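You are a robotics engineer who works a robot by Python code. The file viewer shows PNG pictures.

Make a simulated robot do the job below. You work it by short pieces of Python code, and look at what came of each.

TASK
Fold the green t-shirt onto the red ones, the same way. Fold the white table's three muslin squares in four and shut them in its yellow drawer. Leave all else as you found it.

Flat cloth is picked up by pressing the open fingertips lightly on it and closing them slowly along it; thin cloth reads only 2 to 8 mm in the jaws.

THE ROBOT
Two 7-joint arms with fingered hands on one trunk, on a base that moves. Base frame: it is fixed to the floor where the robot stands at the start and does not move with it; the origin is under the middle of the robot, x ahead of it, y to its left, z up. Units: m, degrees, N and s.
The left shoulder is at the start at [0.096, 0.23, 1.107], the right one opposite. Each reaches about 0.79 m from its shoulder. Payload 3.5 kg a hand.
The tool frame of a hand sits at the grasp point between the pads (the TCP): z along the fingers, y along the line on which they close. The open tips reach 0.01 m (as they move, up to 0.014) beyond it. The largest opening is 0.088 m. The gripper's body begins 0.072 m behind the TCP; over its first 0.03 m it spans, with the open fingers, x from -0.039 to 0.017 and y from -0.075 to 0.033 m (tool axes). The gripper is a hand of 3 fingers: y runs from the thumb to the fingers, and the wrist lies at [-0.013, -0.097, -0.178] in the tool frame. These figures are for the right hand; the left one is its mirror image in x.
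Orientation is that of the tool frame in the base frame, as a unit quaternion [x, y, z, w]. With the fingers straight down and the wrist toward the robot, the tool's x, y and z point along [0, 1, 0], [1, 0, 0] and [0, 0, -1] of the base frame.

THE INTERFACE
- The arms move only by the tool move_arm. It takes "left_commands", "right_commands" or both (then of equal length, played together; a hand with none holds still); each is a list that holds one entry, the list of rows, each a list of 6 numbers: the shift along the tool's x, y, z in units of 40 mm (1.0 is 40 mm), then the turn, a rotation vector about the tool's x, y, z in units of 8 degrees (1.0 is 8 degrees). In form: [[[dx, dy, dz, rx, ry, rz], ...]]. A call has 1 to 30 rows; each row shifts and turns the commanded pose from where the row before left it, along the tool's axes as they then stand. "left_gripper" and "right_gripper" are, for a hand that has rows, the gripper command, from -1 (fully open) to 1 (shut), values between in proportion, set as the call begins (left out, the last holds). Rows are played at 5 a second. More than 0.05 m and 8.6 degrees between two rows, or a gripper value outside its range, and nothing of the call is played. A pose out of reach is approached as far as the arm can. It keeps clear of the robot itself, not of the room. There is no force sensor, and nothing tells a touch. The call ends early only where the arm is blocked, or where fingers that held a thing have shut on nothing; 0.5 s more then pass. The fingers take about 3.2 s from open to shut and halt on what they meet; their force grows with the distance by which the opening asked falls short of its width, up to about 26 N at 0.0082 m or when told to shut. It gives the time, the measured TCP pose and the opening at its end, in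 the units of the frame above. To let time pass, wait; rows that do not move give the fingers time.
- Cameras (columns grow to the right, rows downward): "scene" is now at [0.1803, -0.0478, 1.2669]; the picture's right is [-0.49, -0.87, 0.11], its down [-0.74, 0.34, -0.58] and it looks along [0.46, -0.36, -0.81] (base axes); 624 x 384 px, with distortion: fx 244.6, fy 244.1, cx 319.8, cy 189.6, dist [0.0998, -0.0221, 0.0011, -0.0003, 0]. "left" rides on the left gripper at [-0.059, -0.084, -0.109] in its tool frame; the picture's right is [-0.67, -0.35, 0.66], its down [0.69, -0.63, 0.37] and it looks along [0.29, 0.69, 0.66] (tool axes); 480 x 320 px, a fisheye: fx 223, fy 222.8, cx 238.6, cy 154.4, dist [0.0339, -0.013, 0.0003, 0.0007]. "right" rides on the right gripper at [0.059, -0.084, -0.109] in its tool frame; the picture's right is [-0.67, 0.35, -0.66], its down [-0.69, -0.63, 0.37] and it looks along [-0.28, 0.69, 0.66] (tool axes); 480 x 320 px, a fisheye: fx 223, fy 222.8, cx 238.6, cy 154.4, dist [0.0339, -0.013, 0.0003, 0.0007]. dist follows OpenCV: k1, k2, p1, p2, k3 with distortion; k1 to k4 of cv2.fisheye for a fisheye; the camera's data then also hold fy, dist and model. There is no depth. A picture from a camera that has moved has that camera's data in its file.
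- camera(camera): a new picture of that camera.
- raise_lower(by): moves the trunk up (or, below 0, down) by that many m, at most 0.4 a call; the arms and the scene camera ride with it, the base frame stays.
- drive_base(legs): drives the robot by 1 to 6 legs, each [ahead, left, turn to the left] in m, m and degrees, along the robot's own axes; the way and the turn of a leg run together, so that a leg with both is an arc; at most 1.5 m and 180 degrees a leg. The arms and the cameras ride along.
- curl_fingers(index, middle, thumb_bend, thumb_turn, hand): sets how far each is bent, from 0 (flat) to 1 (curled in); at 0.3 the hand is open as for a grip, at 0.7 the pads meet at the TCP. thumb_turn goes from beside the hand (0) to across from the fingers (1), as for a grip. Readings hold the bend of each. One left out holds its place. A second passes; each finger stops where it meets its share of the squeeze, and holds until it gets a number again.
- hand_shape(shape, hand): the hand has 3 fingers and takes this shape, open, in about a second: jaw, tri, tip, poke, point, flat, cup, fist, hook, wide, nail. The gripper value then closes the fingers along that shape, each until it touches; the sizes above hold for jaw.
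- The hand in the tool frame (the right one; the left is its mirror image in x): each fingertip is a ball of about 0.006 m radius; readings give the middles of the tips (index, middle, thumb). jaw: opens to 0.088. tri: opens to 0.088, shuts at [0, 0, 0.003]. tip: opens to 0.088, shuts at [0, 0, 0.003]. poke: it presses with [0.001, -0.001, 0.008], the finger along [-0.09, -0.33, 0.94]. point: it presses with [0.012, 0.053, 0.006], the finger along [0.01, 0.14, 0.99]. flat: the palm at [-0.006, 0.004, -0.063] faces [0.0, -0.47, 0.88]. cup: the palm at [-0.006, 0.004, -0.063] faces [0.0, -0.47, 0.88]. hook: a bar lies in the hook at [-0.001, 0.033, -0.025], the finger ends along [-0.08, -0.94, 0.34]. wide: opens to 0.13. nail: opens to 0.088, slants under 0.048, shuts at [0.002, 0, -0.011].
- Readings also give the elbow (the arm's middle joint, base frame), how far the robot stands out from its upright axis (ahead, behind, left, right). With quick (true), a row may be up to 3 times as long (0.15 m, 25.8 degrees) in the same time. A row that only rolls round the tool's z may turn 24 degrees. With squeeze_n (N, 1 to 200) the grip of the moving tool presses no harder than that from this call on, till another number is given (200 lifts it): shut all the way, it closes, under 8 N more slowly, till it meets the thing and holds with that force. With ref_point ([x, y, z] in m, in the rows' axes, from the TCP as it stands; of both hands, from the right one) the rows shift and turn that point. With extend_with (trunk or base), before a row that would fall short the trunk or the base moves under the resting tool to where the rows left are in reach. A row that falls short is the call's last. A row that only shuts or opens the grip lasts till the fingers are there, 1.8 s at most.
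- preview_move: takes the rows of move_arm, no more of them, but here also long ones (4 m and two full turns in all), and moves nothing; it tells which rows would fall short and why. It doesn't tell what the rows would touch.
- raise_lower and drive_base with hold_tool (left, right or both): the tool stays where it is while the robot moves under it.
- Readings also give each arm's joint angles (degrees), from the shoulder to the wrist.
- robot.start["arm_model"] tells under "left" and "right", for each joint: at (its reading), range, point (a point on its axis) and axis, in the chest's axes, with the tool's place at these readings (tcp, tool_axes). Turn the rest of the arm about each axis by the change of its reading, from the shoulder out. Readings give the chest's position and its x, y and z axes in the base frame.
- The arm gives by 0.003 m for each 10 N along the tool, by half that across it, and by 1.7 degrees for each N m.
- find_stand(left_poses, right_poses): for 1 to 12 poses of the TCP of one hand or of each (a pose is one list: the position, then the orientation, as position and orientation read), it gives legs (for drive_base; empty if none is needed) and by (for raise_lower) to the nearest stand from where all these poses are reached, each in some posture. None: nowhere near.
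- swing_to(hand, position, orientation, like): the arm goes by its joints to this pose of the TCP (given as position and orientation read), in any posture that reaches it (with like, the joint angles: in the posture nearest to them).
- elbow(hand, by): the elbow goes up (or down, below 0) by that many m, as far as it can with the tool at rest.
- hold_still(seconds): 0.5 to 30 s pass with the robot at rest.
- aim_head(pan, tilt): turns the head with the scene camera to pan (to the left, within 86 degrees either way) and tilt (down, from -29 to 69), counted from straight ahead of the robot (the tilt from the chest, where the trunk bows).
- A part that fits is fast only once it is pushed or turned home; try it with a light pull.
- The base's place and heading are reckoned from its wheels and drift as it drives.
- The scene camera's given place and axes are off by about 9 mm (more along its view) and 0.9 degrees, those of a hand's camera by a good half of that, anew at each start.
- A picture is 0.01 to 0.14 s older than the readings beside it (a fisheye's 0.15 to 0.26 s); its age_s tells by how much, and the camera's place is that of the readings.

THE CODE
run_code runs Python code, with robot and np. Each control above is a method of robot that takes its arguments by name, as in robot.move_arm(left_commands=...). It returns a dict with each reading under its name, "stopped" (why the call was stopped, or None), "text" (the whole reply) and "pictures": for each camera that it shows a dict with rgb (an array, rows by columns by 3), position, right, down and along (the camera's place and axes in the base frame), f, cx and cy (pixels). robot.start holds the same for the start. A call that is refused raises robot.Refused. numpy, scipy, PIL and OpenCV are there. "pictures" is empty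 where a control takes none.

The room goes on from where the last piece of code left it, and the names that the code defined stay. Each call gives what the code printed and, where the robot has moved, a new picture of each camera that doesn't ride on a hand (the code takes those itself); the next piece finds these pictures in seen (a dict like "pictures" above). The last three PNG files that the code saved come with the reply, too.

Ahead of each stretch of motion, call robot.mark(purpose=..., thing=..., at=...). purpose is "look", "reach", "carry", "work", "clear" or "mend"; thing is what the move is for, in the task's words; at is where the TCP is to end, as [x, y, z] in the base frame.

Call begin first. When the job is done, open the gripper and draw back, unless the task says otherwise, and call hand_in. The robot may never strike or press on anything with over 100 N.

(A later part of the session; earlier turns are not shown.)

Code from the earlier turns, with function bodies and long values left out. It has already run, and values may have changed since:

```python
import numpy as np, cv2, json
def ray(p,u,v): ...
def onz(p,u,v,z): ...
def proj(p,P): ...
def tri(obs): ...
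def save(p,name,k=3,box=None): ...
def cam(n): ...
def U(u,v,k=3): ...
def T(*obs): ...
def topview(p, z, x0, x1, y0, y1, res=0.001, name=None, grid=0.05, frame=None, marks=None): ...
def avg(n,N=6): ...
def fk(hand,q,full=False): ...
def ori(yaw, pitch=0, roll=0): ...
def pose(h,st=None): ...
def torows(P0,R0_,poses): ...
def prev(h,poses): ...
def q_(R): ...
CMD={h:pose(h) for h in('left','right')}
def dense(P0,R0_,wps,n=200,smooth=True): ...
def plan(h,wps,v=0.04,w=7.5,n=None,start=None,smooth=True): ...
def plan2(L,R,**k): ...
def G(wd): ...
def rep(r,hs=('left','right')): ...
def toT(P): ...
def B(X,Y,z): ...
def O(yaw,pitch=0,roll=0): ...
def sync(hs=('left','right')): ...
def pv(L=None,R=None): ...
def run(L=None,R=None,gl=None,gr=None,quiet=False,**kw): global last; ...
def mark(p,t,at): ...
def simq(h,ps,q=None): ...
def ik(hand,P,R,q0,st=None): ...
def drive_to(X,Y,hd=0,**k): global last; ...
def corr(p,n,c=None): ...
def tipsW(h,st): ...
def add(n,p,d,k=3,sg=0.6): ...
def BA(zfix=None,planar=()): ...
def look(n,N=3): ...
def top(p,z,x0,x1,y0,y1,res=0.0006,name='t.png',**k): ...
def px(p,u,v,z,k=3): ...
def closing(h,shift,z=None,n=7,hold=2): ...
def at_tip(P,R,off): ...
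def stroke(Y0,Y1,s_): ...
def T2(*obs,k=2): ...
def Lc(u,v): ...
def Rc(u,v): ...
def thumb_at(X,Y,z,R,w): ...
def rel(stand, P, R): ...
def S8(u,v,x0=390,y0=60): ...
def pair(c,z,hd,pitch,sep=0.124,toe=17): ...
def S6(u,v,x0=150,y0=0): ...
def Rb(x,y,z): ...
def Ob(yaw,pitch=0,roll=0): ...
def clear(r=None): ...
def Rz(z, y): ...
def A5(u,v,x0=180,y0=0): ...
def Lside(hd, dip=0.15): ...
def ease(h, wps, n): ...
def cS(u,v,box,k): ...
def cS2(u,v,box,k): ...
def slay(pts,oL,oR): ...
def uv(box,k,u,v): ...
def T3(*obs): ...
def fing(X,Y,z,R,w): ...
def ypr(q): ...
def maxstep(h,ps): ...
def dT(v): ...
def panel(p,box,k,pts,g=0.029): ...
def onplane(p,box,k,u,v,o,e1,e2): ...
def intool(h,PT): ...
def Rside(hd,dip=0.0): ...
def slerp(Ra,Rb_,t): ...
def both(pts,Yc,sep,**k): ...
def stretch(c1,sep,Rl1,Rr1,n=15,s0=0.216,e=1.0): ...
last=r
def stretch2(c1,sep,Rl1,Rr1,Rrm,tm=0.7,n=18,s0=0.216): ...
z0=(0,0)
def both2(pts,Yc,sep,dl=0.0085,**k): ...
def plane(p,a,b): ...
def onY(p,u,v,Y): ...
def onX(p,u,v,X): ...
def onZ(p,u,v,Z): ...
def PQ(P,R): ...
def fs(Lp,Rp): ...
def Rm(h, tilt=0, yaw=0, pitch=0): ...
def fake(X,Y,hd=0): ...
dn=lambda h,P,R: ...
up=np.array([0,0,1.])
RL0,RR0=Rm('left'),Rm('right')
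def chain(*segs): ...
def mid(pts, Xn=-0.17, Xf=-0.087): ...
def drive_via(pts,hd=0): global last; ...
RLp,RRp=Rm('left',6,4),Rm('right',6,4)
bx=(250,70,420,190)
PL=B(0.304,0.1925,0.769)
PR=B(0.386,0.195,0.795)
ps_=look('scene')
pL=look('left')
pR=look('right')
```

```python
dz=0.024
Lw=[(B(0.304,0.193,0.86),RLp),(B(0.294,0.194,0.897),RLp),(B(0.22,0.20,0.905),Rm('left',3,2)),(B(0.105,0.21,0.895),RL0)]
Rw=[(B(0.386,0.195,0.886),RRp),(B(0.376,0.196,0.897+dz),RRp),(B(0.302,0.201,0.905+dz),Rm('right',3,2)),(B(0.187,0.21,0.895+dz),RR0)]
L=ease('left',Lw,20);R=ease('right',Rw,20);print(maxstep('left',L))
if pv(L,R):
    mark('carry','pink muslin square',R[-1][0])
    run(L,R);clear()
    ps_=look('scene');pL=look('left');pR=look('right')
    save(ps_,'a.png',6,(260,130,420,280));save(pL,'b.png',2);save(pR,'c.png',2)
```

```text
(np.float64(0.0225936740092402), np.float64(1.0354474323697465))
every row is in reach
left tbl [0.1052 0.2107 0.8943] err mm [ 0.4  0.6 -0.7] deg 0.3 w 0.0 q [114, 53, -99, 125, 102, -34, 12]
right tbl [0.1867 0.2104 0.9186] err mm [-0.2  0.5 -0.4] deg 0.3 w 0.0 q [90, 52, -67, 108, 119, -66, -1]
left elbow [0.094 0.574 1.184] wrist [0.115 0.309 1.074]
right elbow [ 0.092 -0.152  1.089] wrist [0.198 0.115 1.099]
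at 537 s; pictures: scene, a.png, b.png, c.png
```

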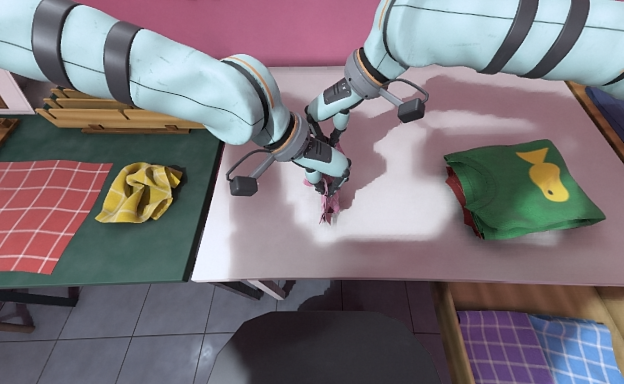

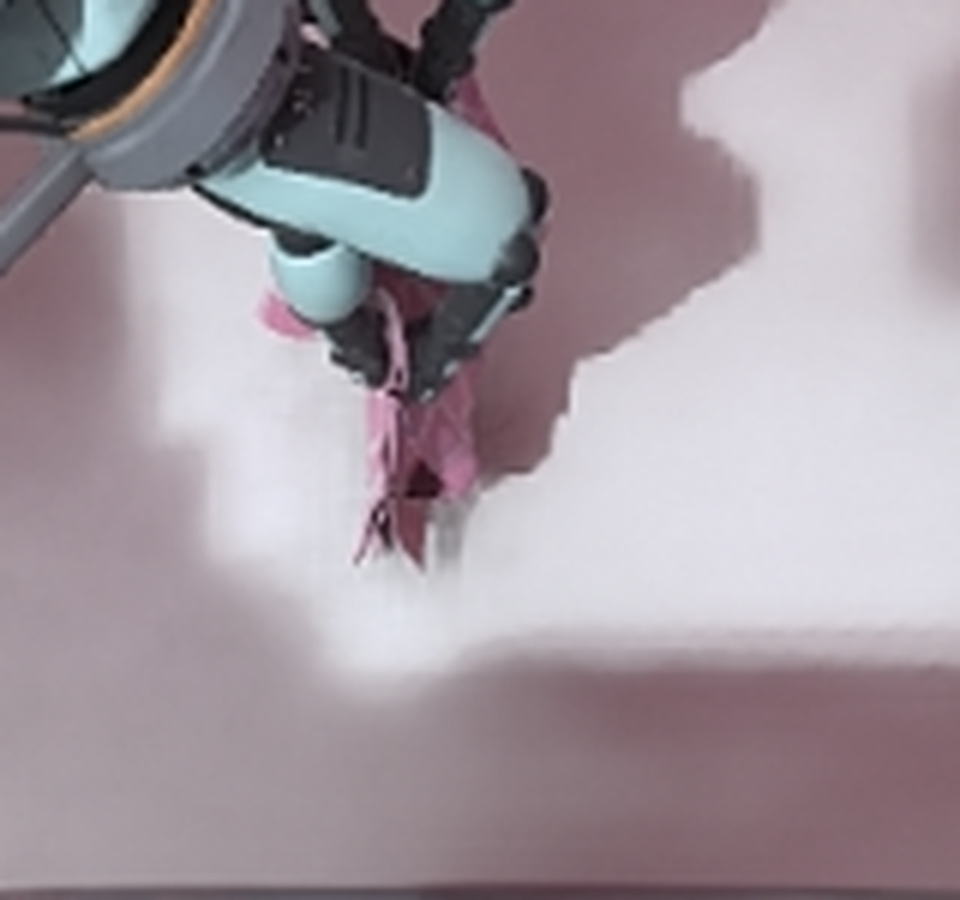

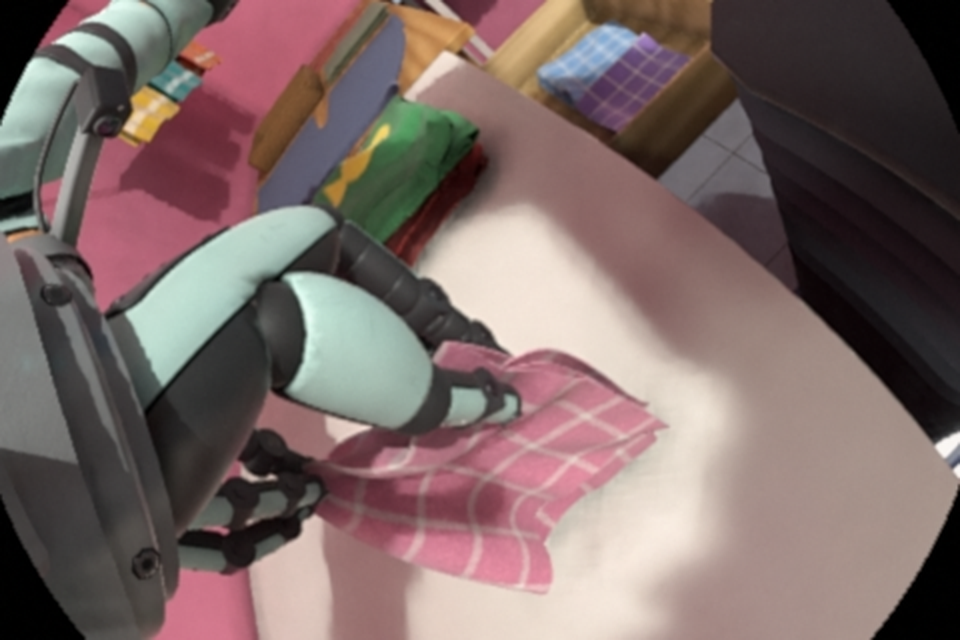

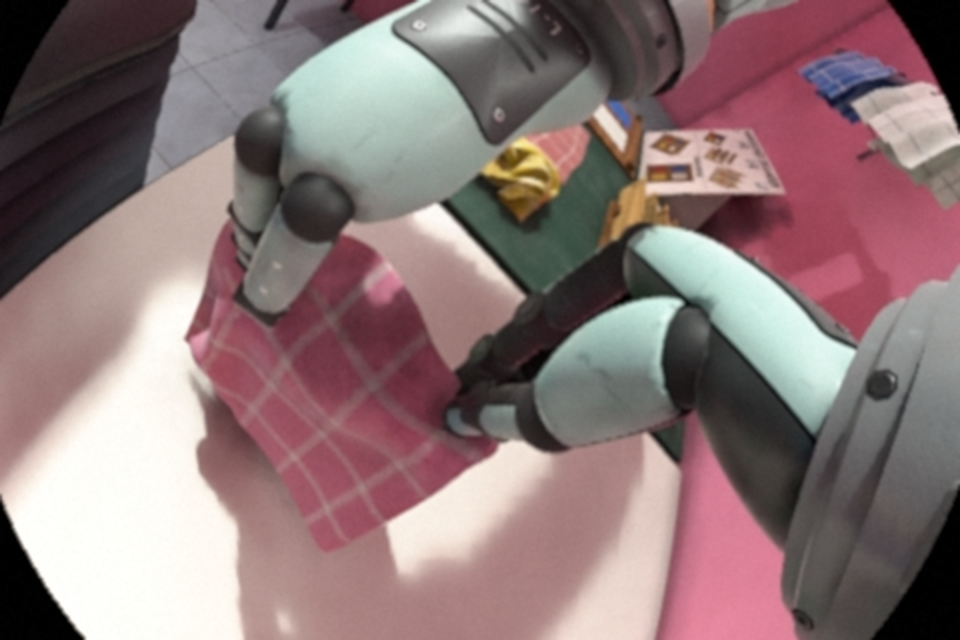

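```python
ps_=look('scene',6);pR=look('right',6);pL=look('left',6)
save(ps_,'a.png',20,(305,185,355,232));save(pR,'b.png',8,(80,100,200,220));save(pL,'c.png',7,(220,160,350,300))
```

```text
at 537 s; pictures: a.png, b.png, c.png
```

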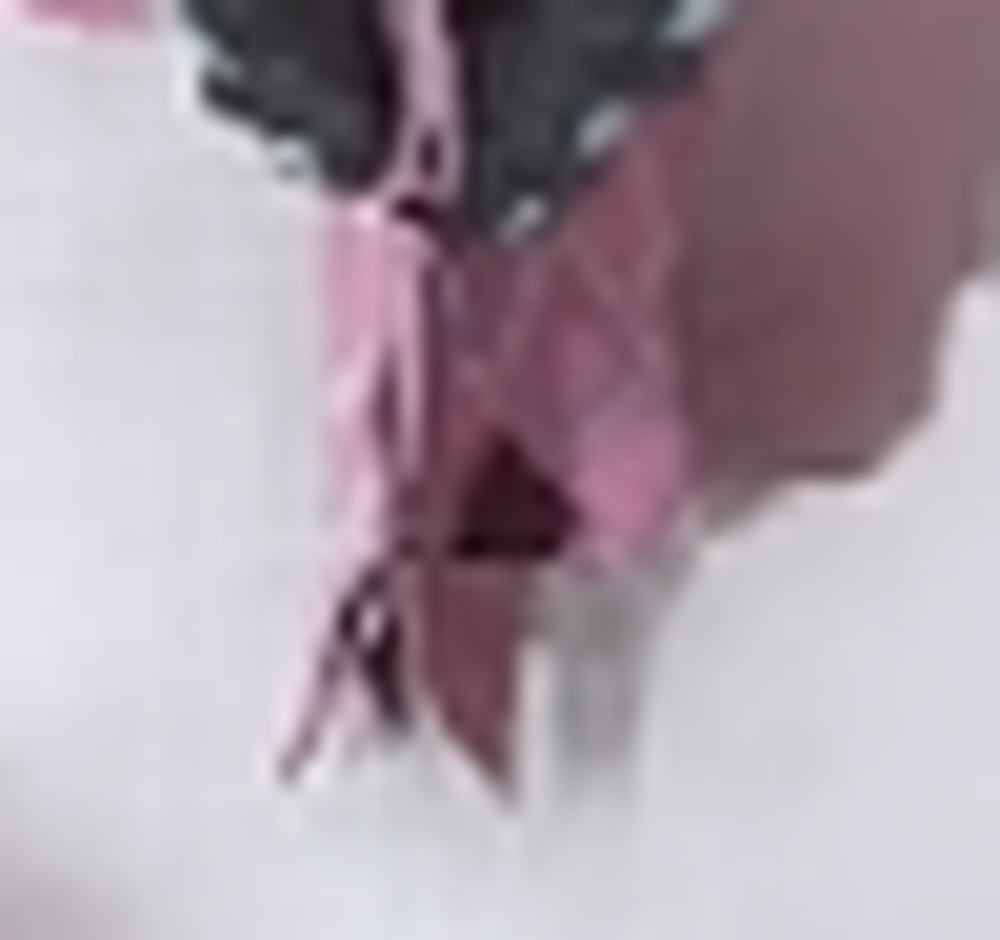

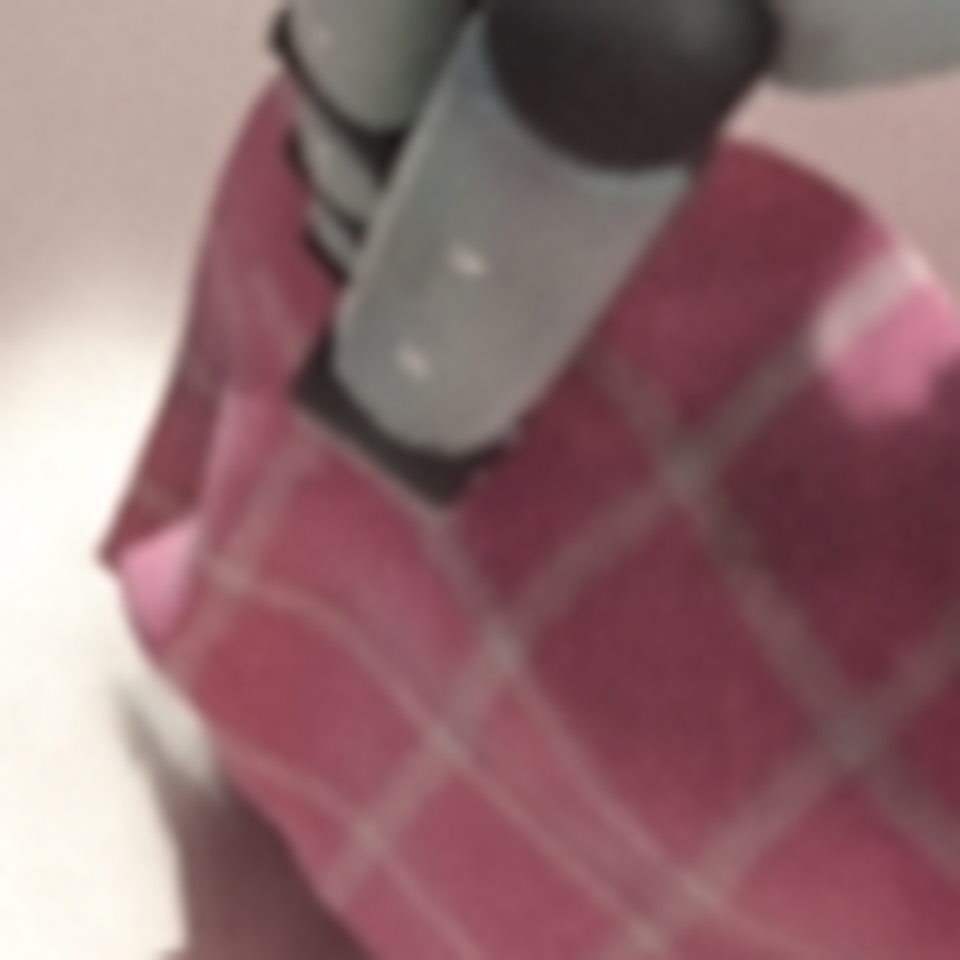

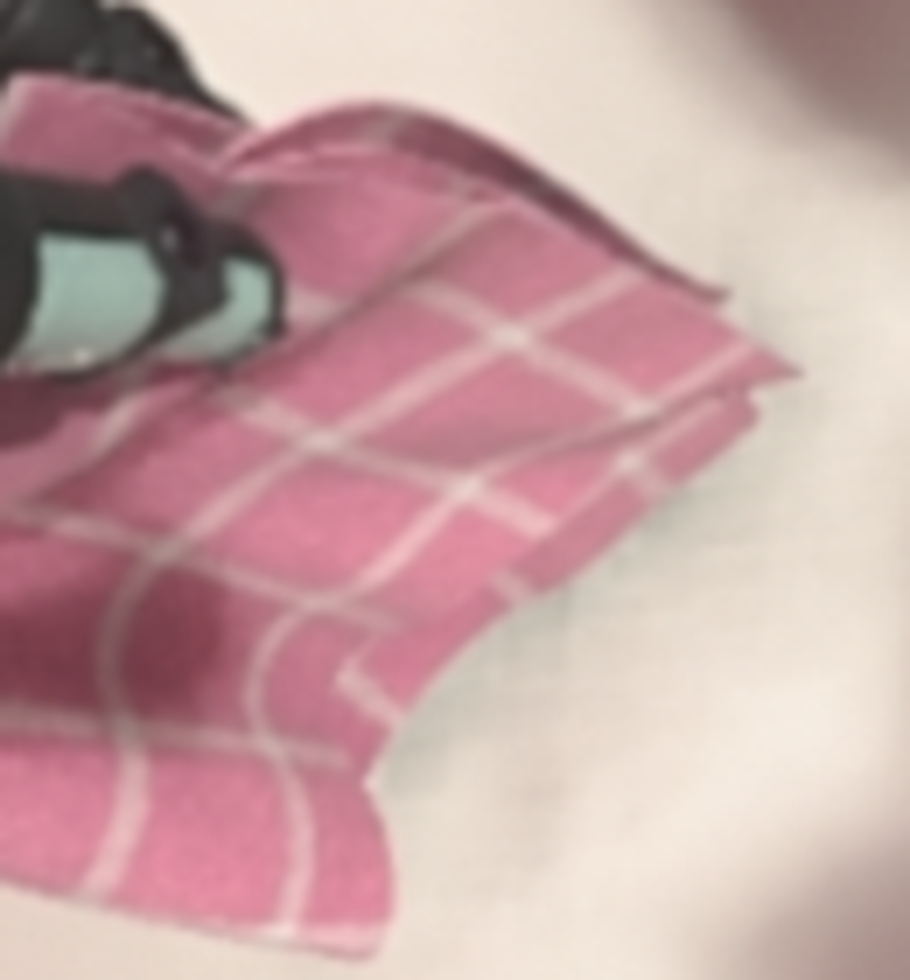

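```python
ba=(305,185,355,232);bc=(220,160,350,300);bb=(80,100,200,220)
print('L outer corner',T3((ps_,ba,20,285,780),(pL,bc,7,802,375)))
print('R inner corner',T3((ps_,ba,20,510,800),(pL,bc,7,728,297),(pR,bb,8,100,555)))
print('L inner corner',T3((ps_,ba,20,400,720),(pL,bc,7,760,420)))
print('tent',T3((ps_,ba,20,610,555),(pR,bb,8,125,570)))
print('far L hem',T3((ps_,z0,1,303.5,183.5),(pL,bc,7,380,950)))
mark('carry','pink muslin square',B(-0.088,-0.11,0.92))
drive_via([(-0.50,0.20),(-0.548,0.06),(-0.548,-0.10)]);rep(last)
ps_=look('scene');pL=look('left');pR=look('right')
save(ps_,'s.png',2);save(pL,'l.png',2);save(pR,'r.png',2)
```

```text
L outer corner (array([0.0822, 0.2297, 0.7979]), array([0.0007, 0.0007]))
R inner corner (array([0.0877, 0.2061, 0.7772]), array([0.0006, 0.0007, 0.0003]))
L inner corner (array([0.0989, 0.2191, 0.7657]), array([0.0032, 0.0032]))
tent (array([0.0981, 0.1958, 0.8156]), array([0.0015, 0.0015]))
far L hem (array([0.1789, 0.2635, 0.7959]), array([0.0005, 0.0005]))
legs [[-0.227, -0.025, 0.0], [-0.047, -0.14, 0.0], [0.001, -0.16, 0.5]] stand [-0.549 -0.102  0.   ] 0.1 None

left tbl [-0.1701 -0.1143  0.8944] err mm [0. 0. 0.] deg 0.0 w 0.0 q [114, 53, -98, 125, 103, -34, 11]
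right tbl [-0.0883 -0.1139  0.9187] err mm [0. 0. 0.] deg 0.0 w 0.0 q [90, 52, -67, 108, 119, -66, -1]
at 542 s; pictures: scene, s.png, l.png, r.png
```

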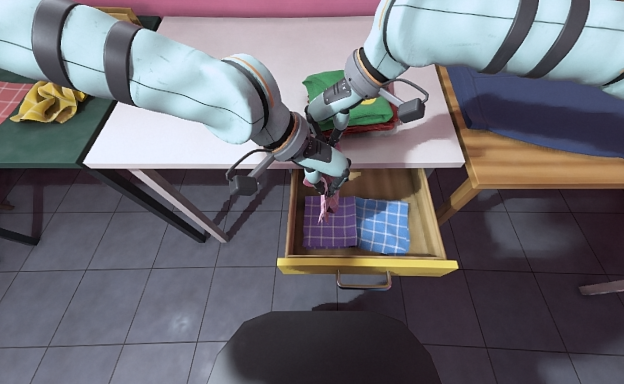

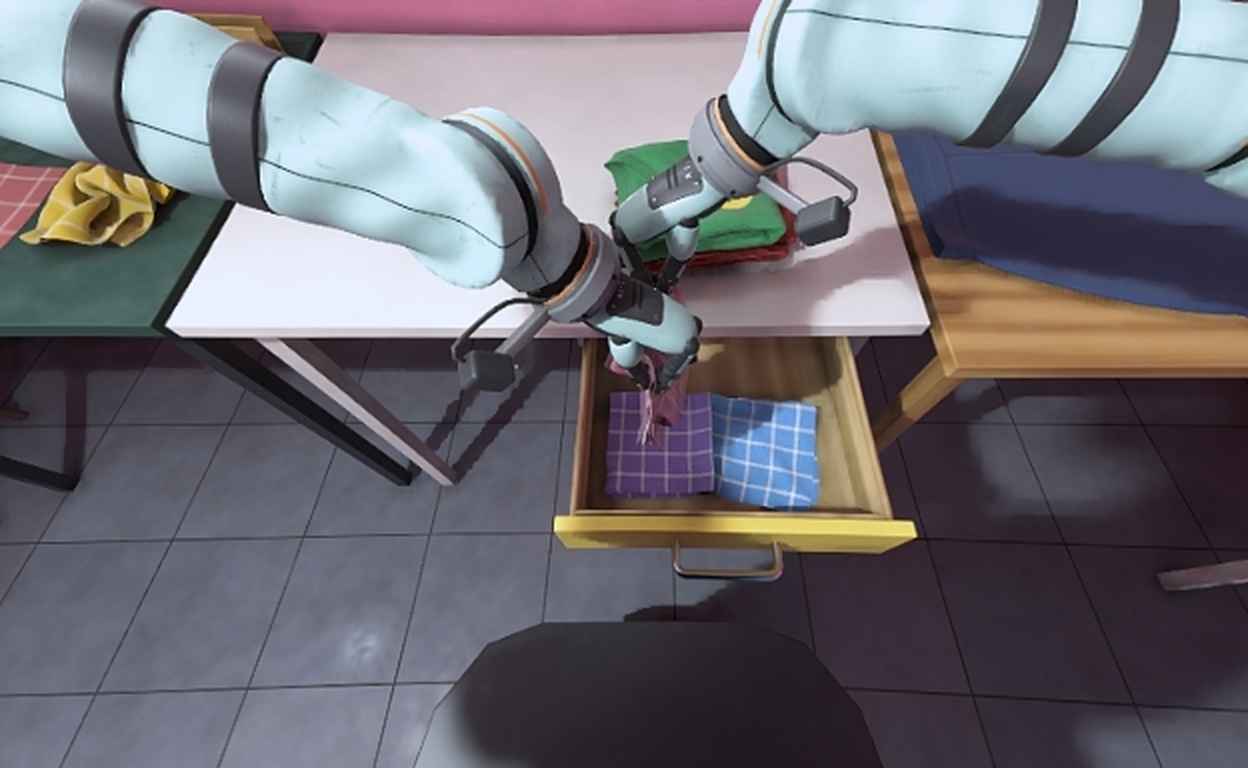

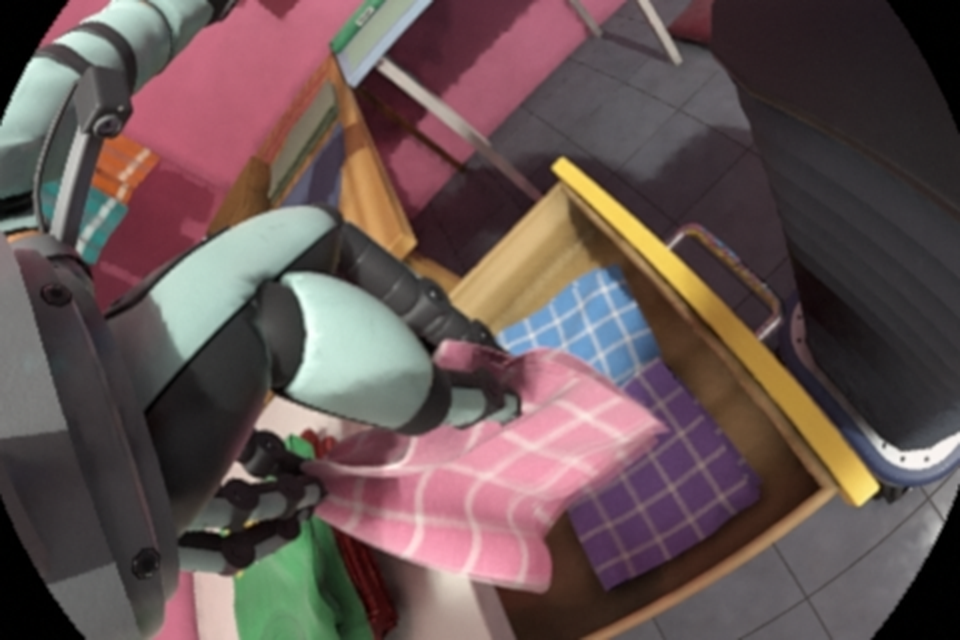

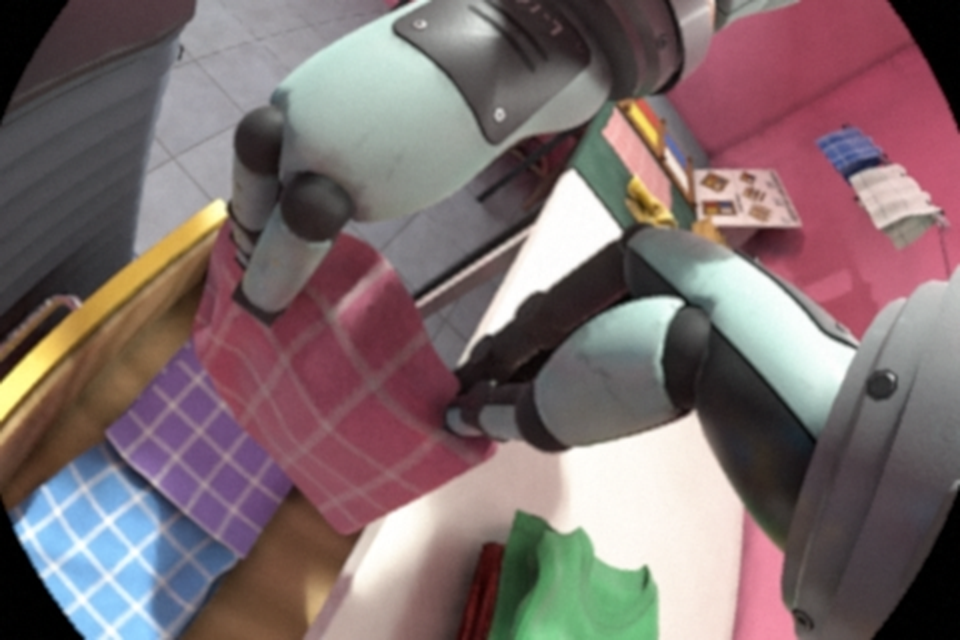

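```python
print('inner top R',T3((ps_,z0,2,883,514),(pL,z0,2,567,190)),'inner top L',T3((ps_,z0,2,581,511),(pL,z0,2,825,487)))
def mid2(pts,Xn=-0.170,Xf=-0.0875):
    return [(B(Xn,Y,z),O(-90,ph)) for Y,z,ph,dy,dz in pts],[(B(Xf,Y+dy,z+dz),O(90,-ph)) for Y,z,ph,dy,dz in pts]
def stg(Y,z,ph,a=None):
    a=np.radians(ph if a is None else a);return (Y,z,ph,0.024*np.sin(a),0.024*np.cos(a))
for ph in(20,24):
    L,R=chain(mid2([stg(-0.28,0.885,ph*.6,0),stg(-0.39,0.873,ph,0),stg(-0.422,0.845,ph,0),stg(-0.42,0.797,ph,0)])+(16,),
              mid2([stg(-0.36,0.795,ph,8),stg(-0.305,0.780,18,18),stg(-0.27,0.752,16,25),stg(-0.245,0.725,15,32),stg(-0.228,0.710,15,38)])+(14,))
    print(ph,maxstep('left',L))
    ok=pv(L,R)
    if ok: break
if ok:
    mark('carry','pink muslin square',R[-1][0])
    run(L,R);clear()
    ps_=look('scene');pL=look('left');pR=look('right')
    save(ps_,'s.png',5,(270,140,480,300));save(pL,'l.png',2);save(pR,'r.png',2)
```

```text
inner top R (array([-0.2394, -0.3492,  0.7223]), array([0.0031, 0.0031])) inner top L (array([-0.2349, -0.0287,  0.7185]), array([0.0018, 0.0018]))
20 (np.float64(0.036943534811466804), np.float64(2.644978415806838))
every row is in reach
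left tbl [-0.1693 -0.2268  0.7097] err mm [ 0.9  1.  -0.3] deg 0.4 w 0.0 q [80, 27, -95, 97, 60, -18, 16]
right tbl [-0.0872 -0.2125  0.7285] err mm [ 0.5  0.6 -0.4] deg 0.3 w 0.0 q [72, 52, -76, 102, 100, -66, -9]
left elbow [-0.172  0.176  0.977] wrist [-0.159 -0.085  0.858]
right elbow [-0.208 -0.501  1.006] wrist [-0.076 -0.258  0.928]
at 549 s; pictures: scene, s.png, l.png, r.png
```

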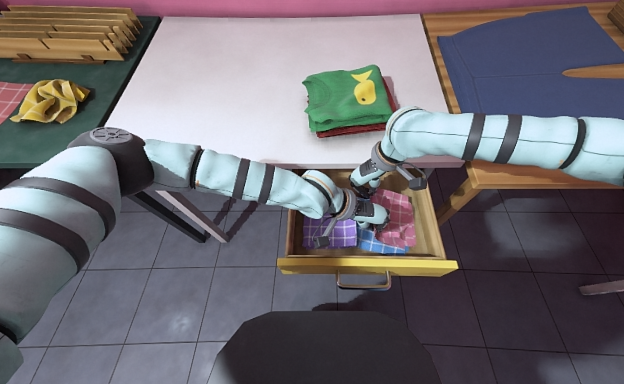

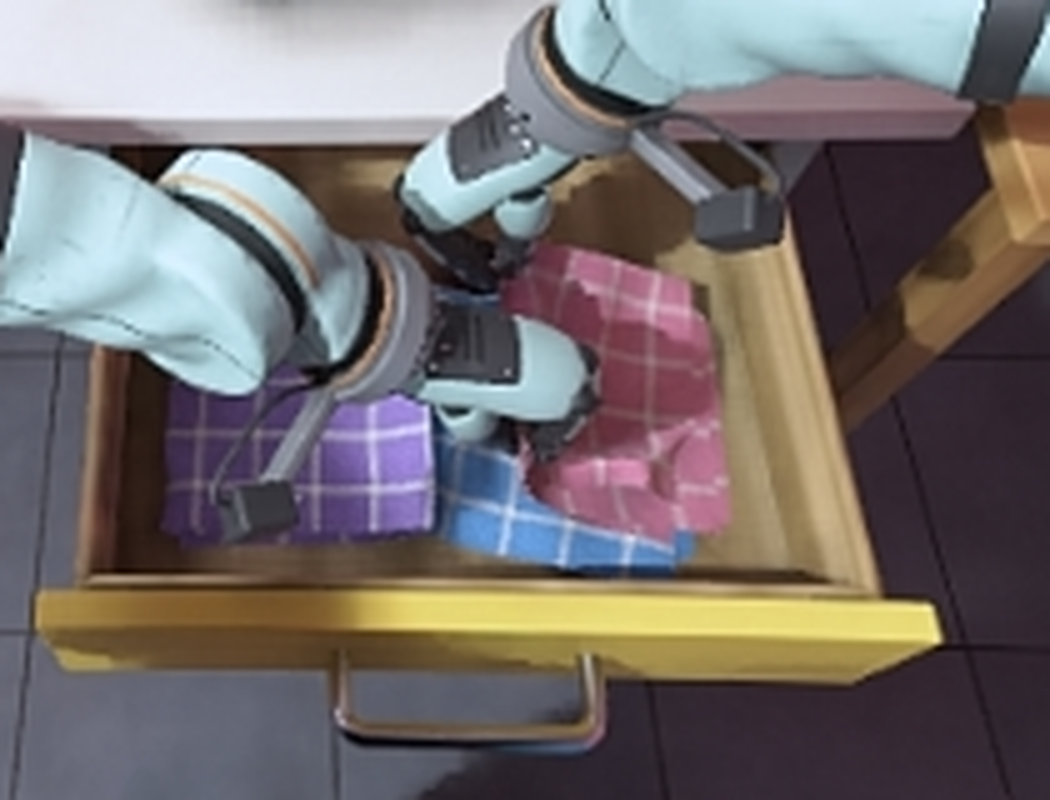

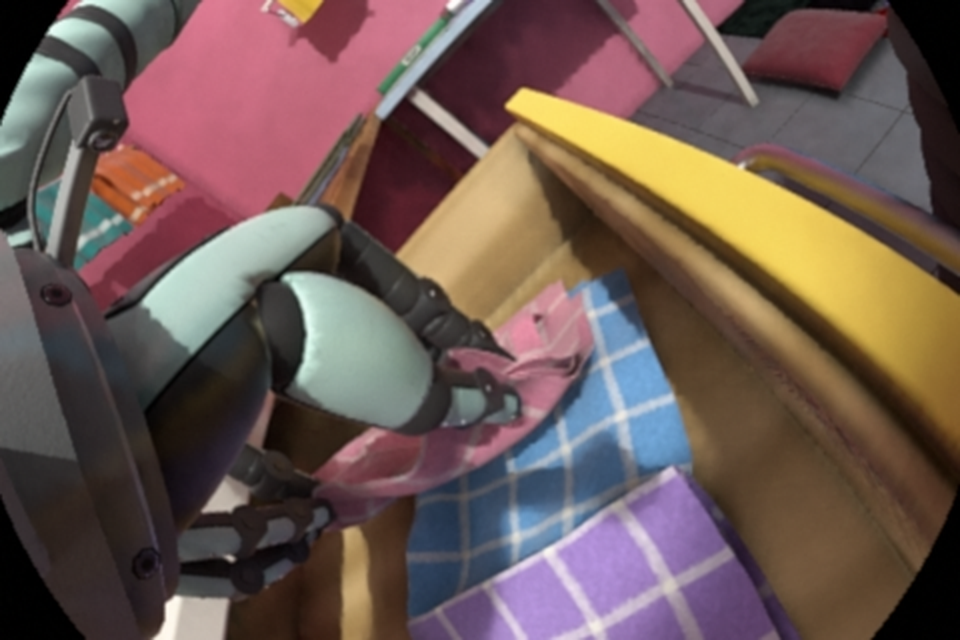

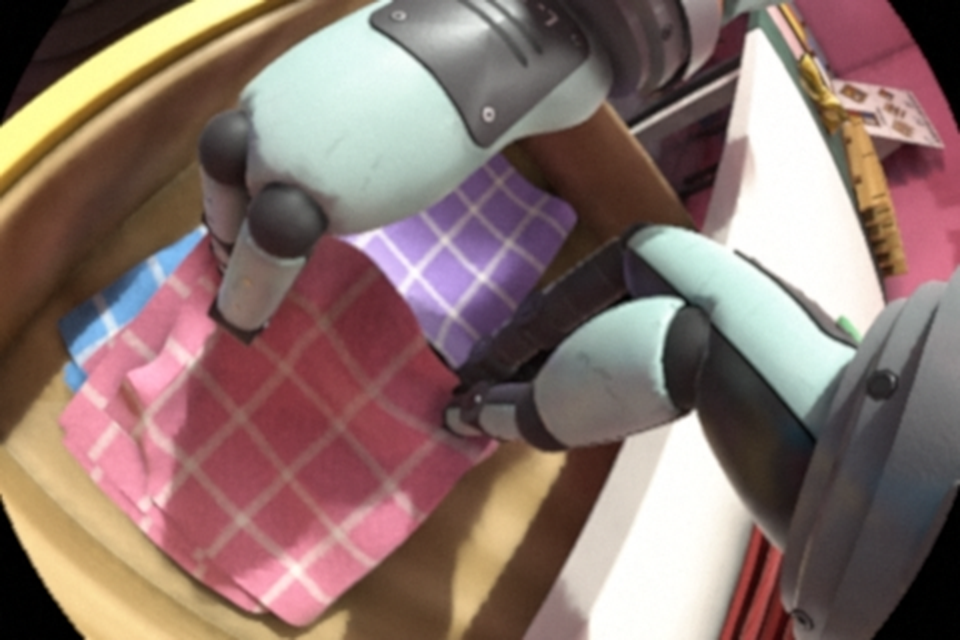

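```python
L,R=chain(mid2([(-0.218,0.700,17,0.021,0.012),(-0.209,0.693,18,0.026,0.008)])+(4,))
assert pv(L,R)
run(L,R)
mark('clear','pink muslin square',B(-0.087,-0.14,0.78))
run([CMD['left']]*3,[CMD['right']]*3,gl=G(0.03),gr=G(0.03),quiet=True)
L,R=chain(mid2([(-0.19,0.702,18,0.022,0.008),(-0.165,0.715,16,0.016,0.007),(-0.148,0.745,10,0.008,0.005),(-0.14,0.785,5,0,0)])+(10,))
assert pv(L,R)
run(L,R);clear()
ps_=look('scene');pL=look('left');pR=look('right')
save(ps_,'s.png',8,(330,165,450,270));save(pL,'l.png',2);save(pR,'r.png',2)
```

```text
every row is in reach
left tbl [-0.1699 -0.2079  0.6924] err mm [ 0.4  1.  -0.6] deg 0.2 w 0.0 q [77, 30, -97, 97, 58, -11, 11]
right tbl [-0.0876 -0.182   0.7007] err mm [ 0.2  1.  -0.3] deg 0.3 w 0.0 q [73, 44, -78, 97, 95, -67, -5]
every row is in reach
left tbl [-0.1694 -0.1382  0.7852] err mm [1.  1.6 0.2] deg 0.3 w 0.0307 q [96, 44, -101, 117, 73, -25, 20]
right tbl [-0.0876 -0.1388  0.7851] err mm [0.2 1.1 0.1] deg 0.4 w 0.0307 q [75, 48, -70, 104, 103, -64, -5]
left elbow [-0.163  0.231  1.088] wrist [-0.159 -0.024  0.955]
right elbow [-0.193 -0.478  1.011] wrist [-0.077 -0.217  0.974]
at 554 s; pictures: scene, s.png, l.png, r.png
```

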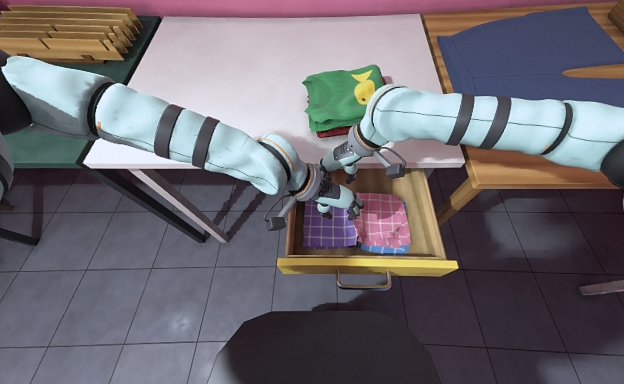

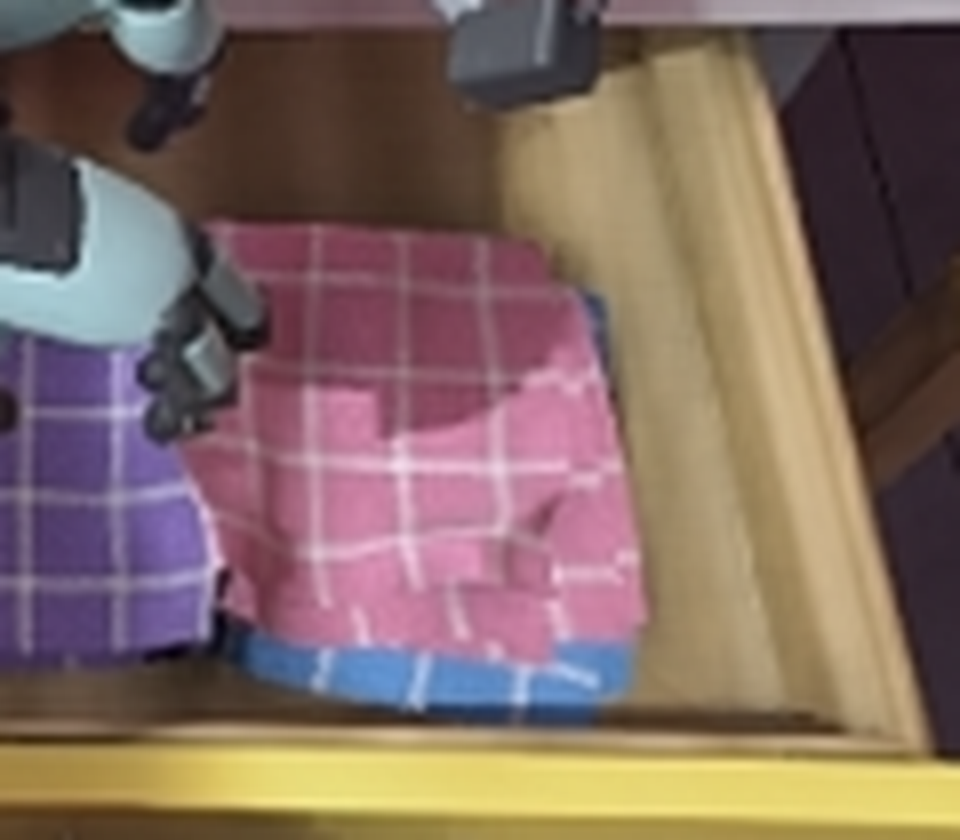

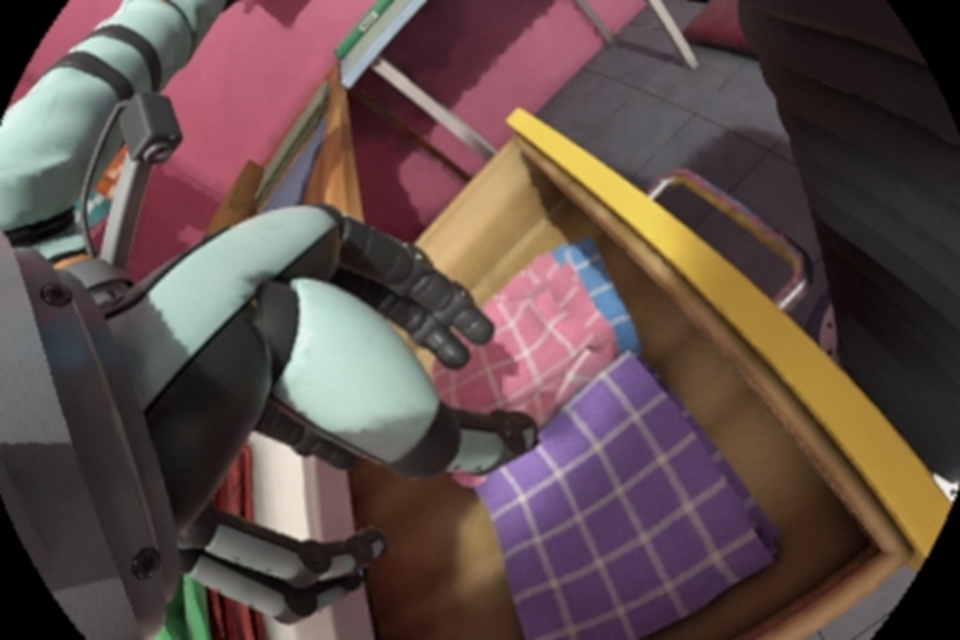

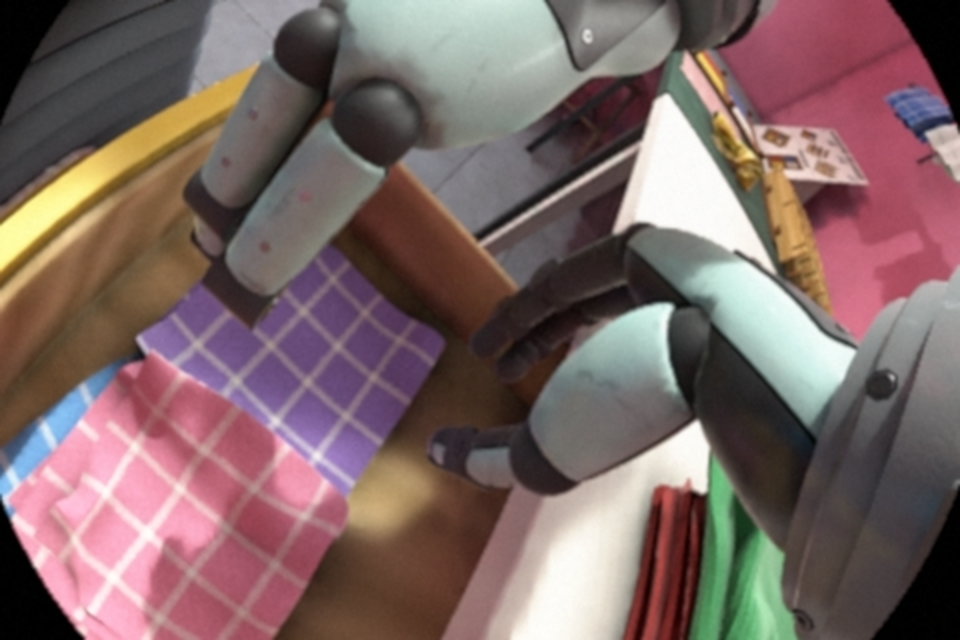

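```python
ps_=look('scene',8);pL=look('left',8);pR=look('right',8)
top(ps_,0.678,-0.24,-0.02,-0.36,-0.10,res=0.00028,name='t.png')
save(pL,'b.png',8,(205,105,335,255));save(pR,'c.png',7,(0,150,190,320))
```

```text
at 554 s; pictures: t.png, b.png, c.png
```

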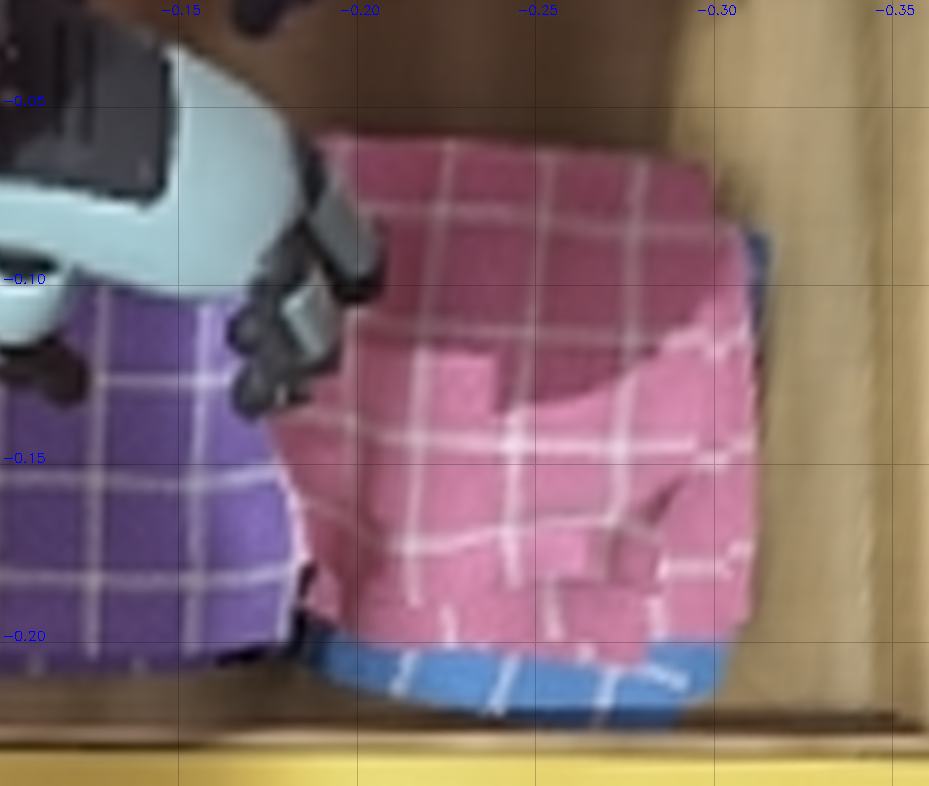

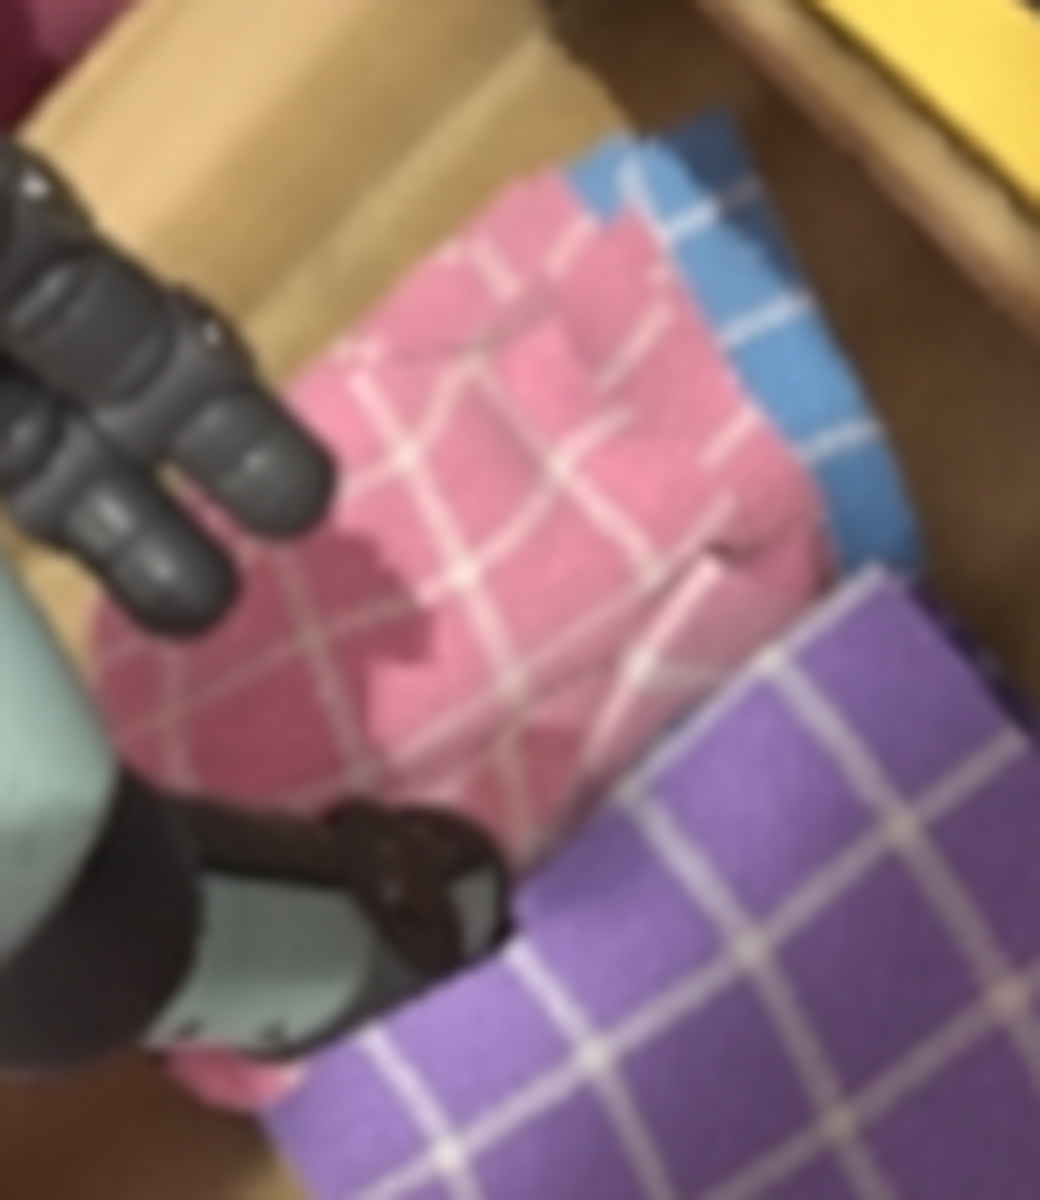

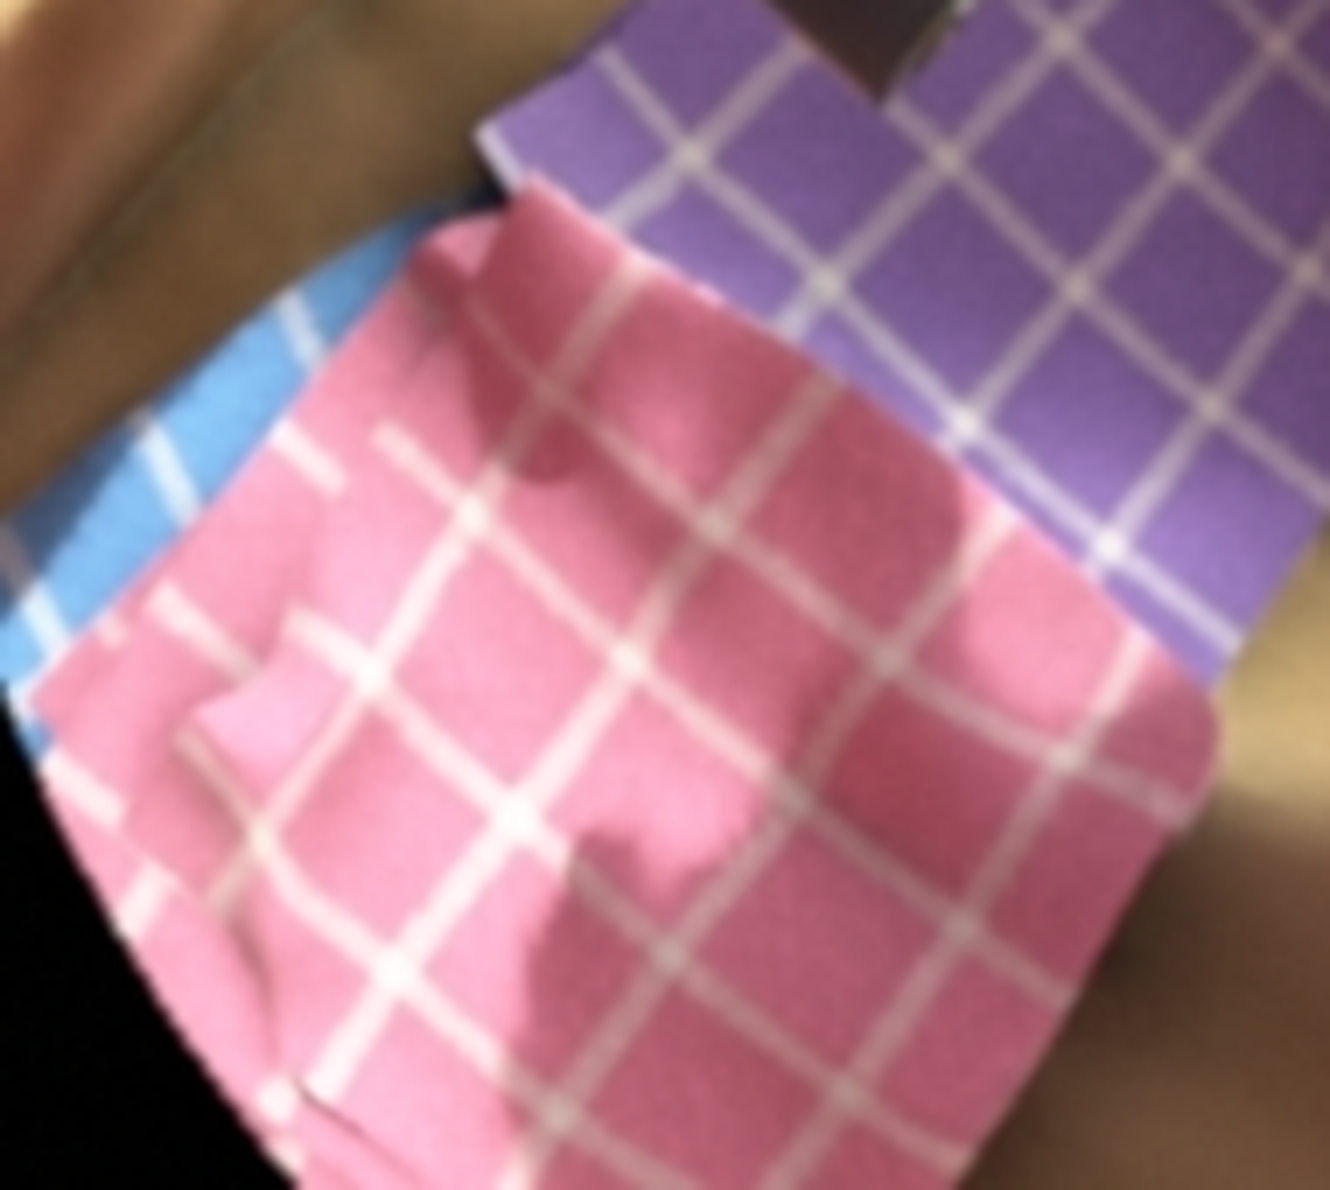

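```python
bl=(205,105,335,255);br=(0,150,190,320)
for nm,l,r in[('ridge tip',(715,558),(530,178)),('ridge line',(638,668),(640,258)),('purple corner',(880,570),(482,130)),('purple x',(900,825),(690,158)),('purple x2',(748,948),(828,285)),
              ('pink 3,1',(650,578),(470,512)),('pink 2,1',(558,472),(370,680)),('pink 1,1',(478,368),(262,840)),('pink 2,2',(463,577),(517,820)),('pink 3,2',(513,695),(630,662)),('pink 1,2',(407,457),(397,972)),('pink 2,3',(310,638),(670,960)),('pink 3,3',(362,775),(795,800)),('bottom outer corner',(630,210),(28,708)),('top corner',(552,295),(178,738))]:
    print(nm,T3((pL,bl,8)+l,(pR,br,7)+r))
```

```text
ridge tip (array([-0.1849, -0.183 ,  0.7015]), array([0.0004, 0.0004]))
ridge line (array([-0.168 , -0.1799,  0.6992]), array([0.0001, 0.0001]))
purple corner (array([-0.1982, -0.1796,  0.6788]), array([0.0002, 0.0002]))
purple x (array([-0.1766, -0.1573,  0.6604]), array([0.0003, 0.0003]))
purple x2 (array([-0.1483, -0.1571,  0.6608]), array([0.0003, 0.0003]))
pink 3,1 (array([-0.1666, -0.2181,  0.6636]), array([0.0003, 0.0003]))
pink 2,1 (array([-0.1637, -0.2456,  0.6669]), array([0.0001, 0.0001]))
pink 1,1 (array([-0.1629, -0.2725,  0.6719]), array([0.0003, 0.0003]))
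pink 2,2 (array([-0.1369, -0.2482,  0.6609]), array([0.0003, 0.0003]))
pink 3,2 (array([-0.1364, -0.2191,  0.6635]), array([0.0005, 0.0005]))
pink 1,2 (array([-0.1392, -0.2772,  0.6638]), array([0.0007, 0.0007]))
pink 2,3 (array([-0.1112, -0.2493,  0.675 ]), array([0.0005, 0.0005]))
pink 3,3 (array([-0.1086, -0.2204,  0.6722]), array([0.0002, 0.0002]))
bottom outer corner (array([-0.2004, -0.2861,  0.6606]), array([0.0006, 0.0006]))
top corner (array([-0.1805, -0.2701,  0.6734]), array([0.0018, 0.0018]))
at 554 s; pictures: none, as the robot has not moved
```

```python
Rd=O(0,0)
Rw=[(B(-0.095,-0.19,0.79),O(65,-3)),(B(-0.118,-0.25,0.765),O(25,0)),(B(-0.128,-0.268,0.72),Rd),(B(-0.128,-0.268,0.69),Rd)]
Rr=plan('right',Rw,v=0.025,w=7.5);n=len(Rr)
Lw=[(B(-0.175,-0.06,0.815),O(-85,8)),(B(-0.175,0.06,0.86),O(-65,14)),(B(-0.165,0.17,0.89),O(-45,18))]
Ll=plan('left',Lw,n=n)
print(n,maxstep('left',Ll),maxstep('right',Rr))
if pv(Ll+[Ll[-1]]*2,Rr+[(B(-0.128,-0.268,0.668),Rd),(B(-0.128,-0.292,0.668),Rd)]):
    mark('mend','pink muslin square',B(-0.128,-0.268,0.669))
    run(Ll,Rr,gr=G(0.04),gl=-1.0,quiet=True)
    run(None,ease('right',[(B(-0.128,-0.268,0.669),Rd)],4));clear();print(last['right_fingertips'])
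    ps_=look('scene');pR=look('right')
    save(ps_,'s.png',6,(290,150,460,280));save(pR,'r.png',2)
```

```text
14 (np.float64(0.023452233211432416), np.float64(4.183940368847636)) (np.float64(0.02361410258377017), np.float64(7.082037025528955))
every row is in reach
right tbl [-0.1276 -0.267   0.6697] err mm [0.6 0.9 0.7] deg 0.1 w 0.04 q [42, 54, -68, 123, 34, -89, 111]
left elbow [-0.47   0.425  1.172] wrist [-0.263  0.286  1.03 ]
right elbow [-0.311 -0.545  0.914] wrist [-0.226 -0.278  0.85 ]
[[0.0059, 0.0257, 0.0023], [-0.0088, 0.0263, 0.0032], [0.0, -0.0267, 0.0017]]
at 559 s; pictures: scene, s.png, r.png
```

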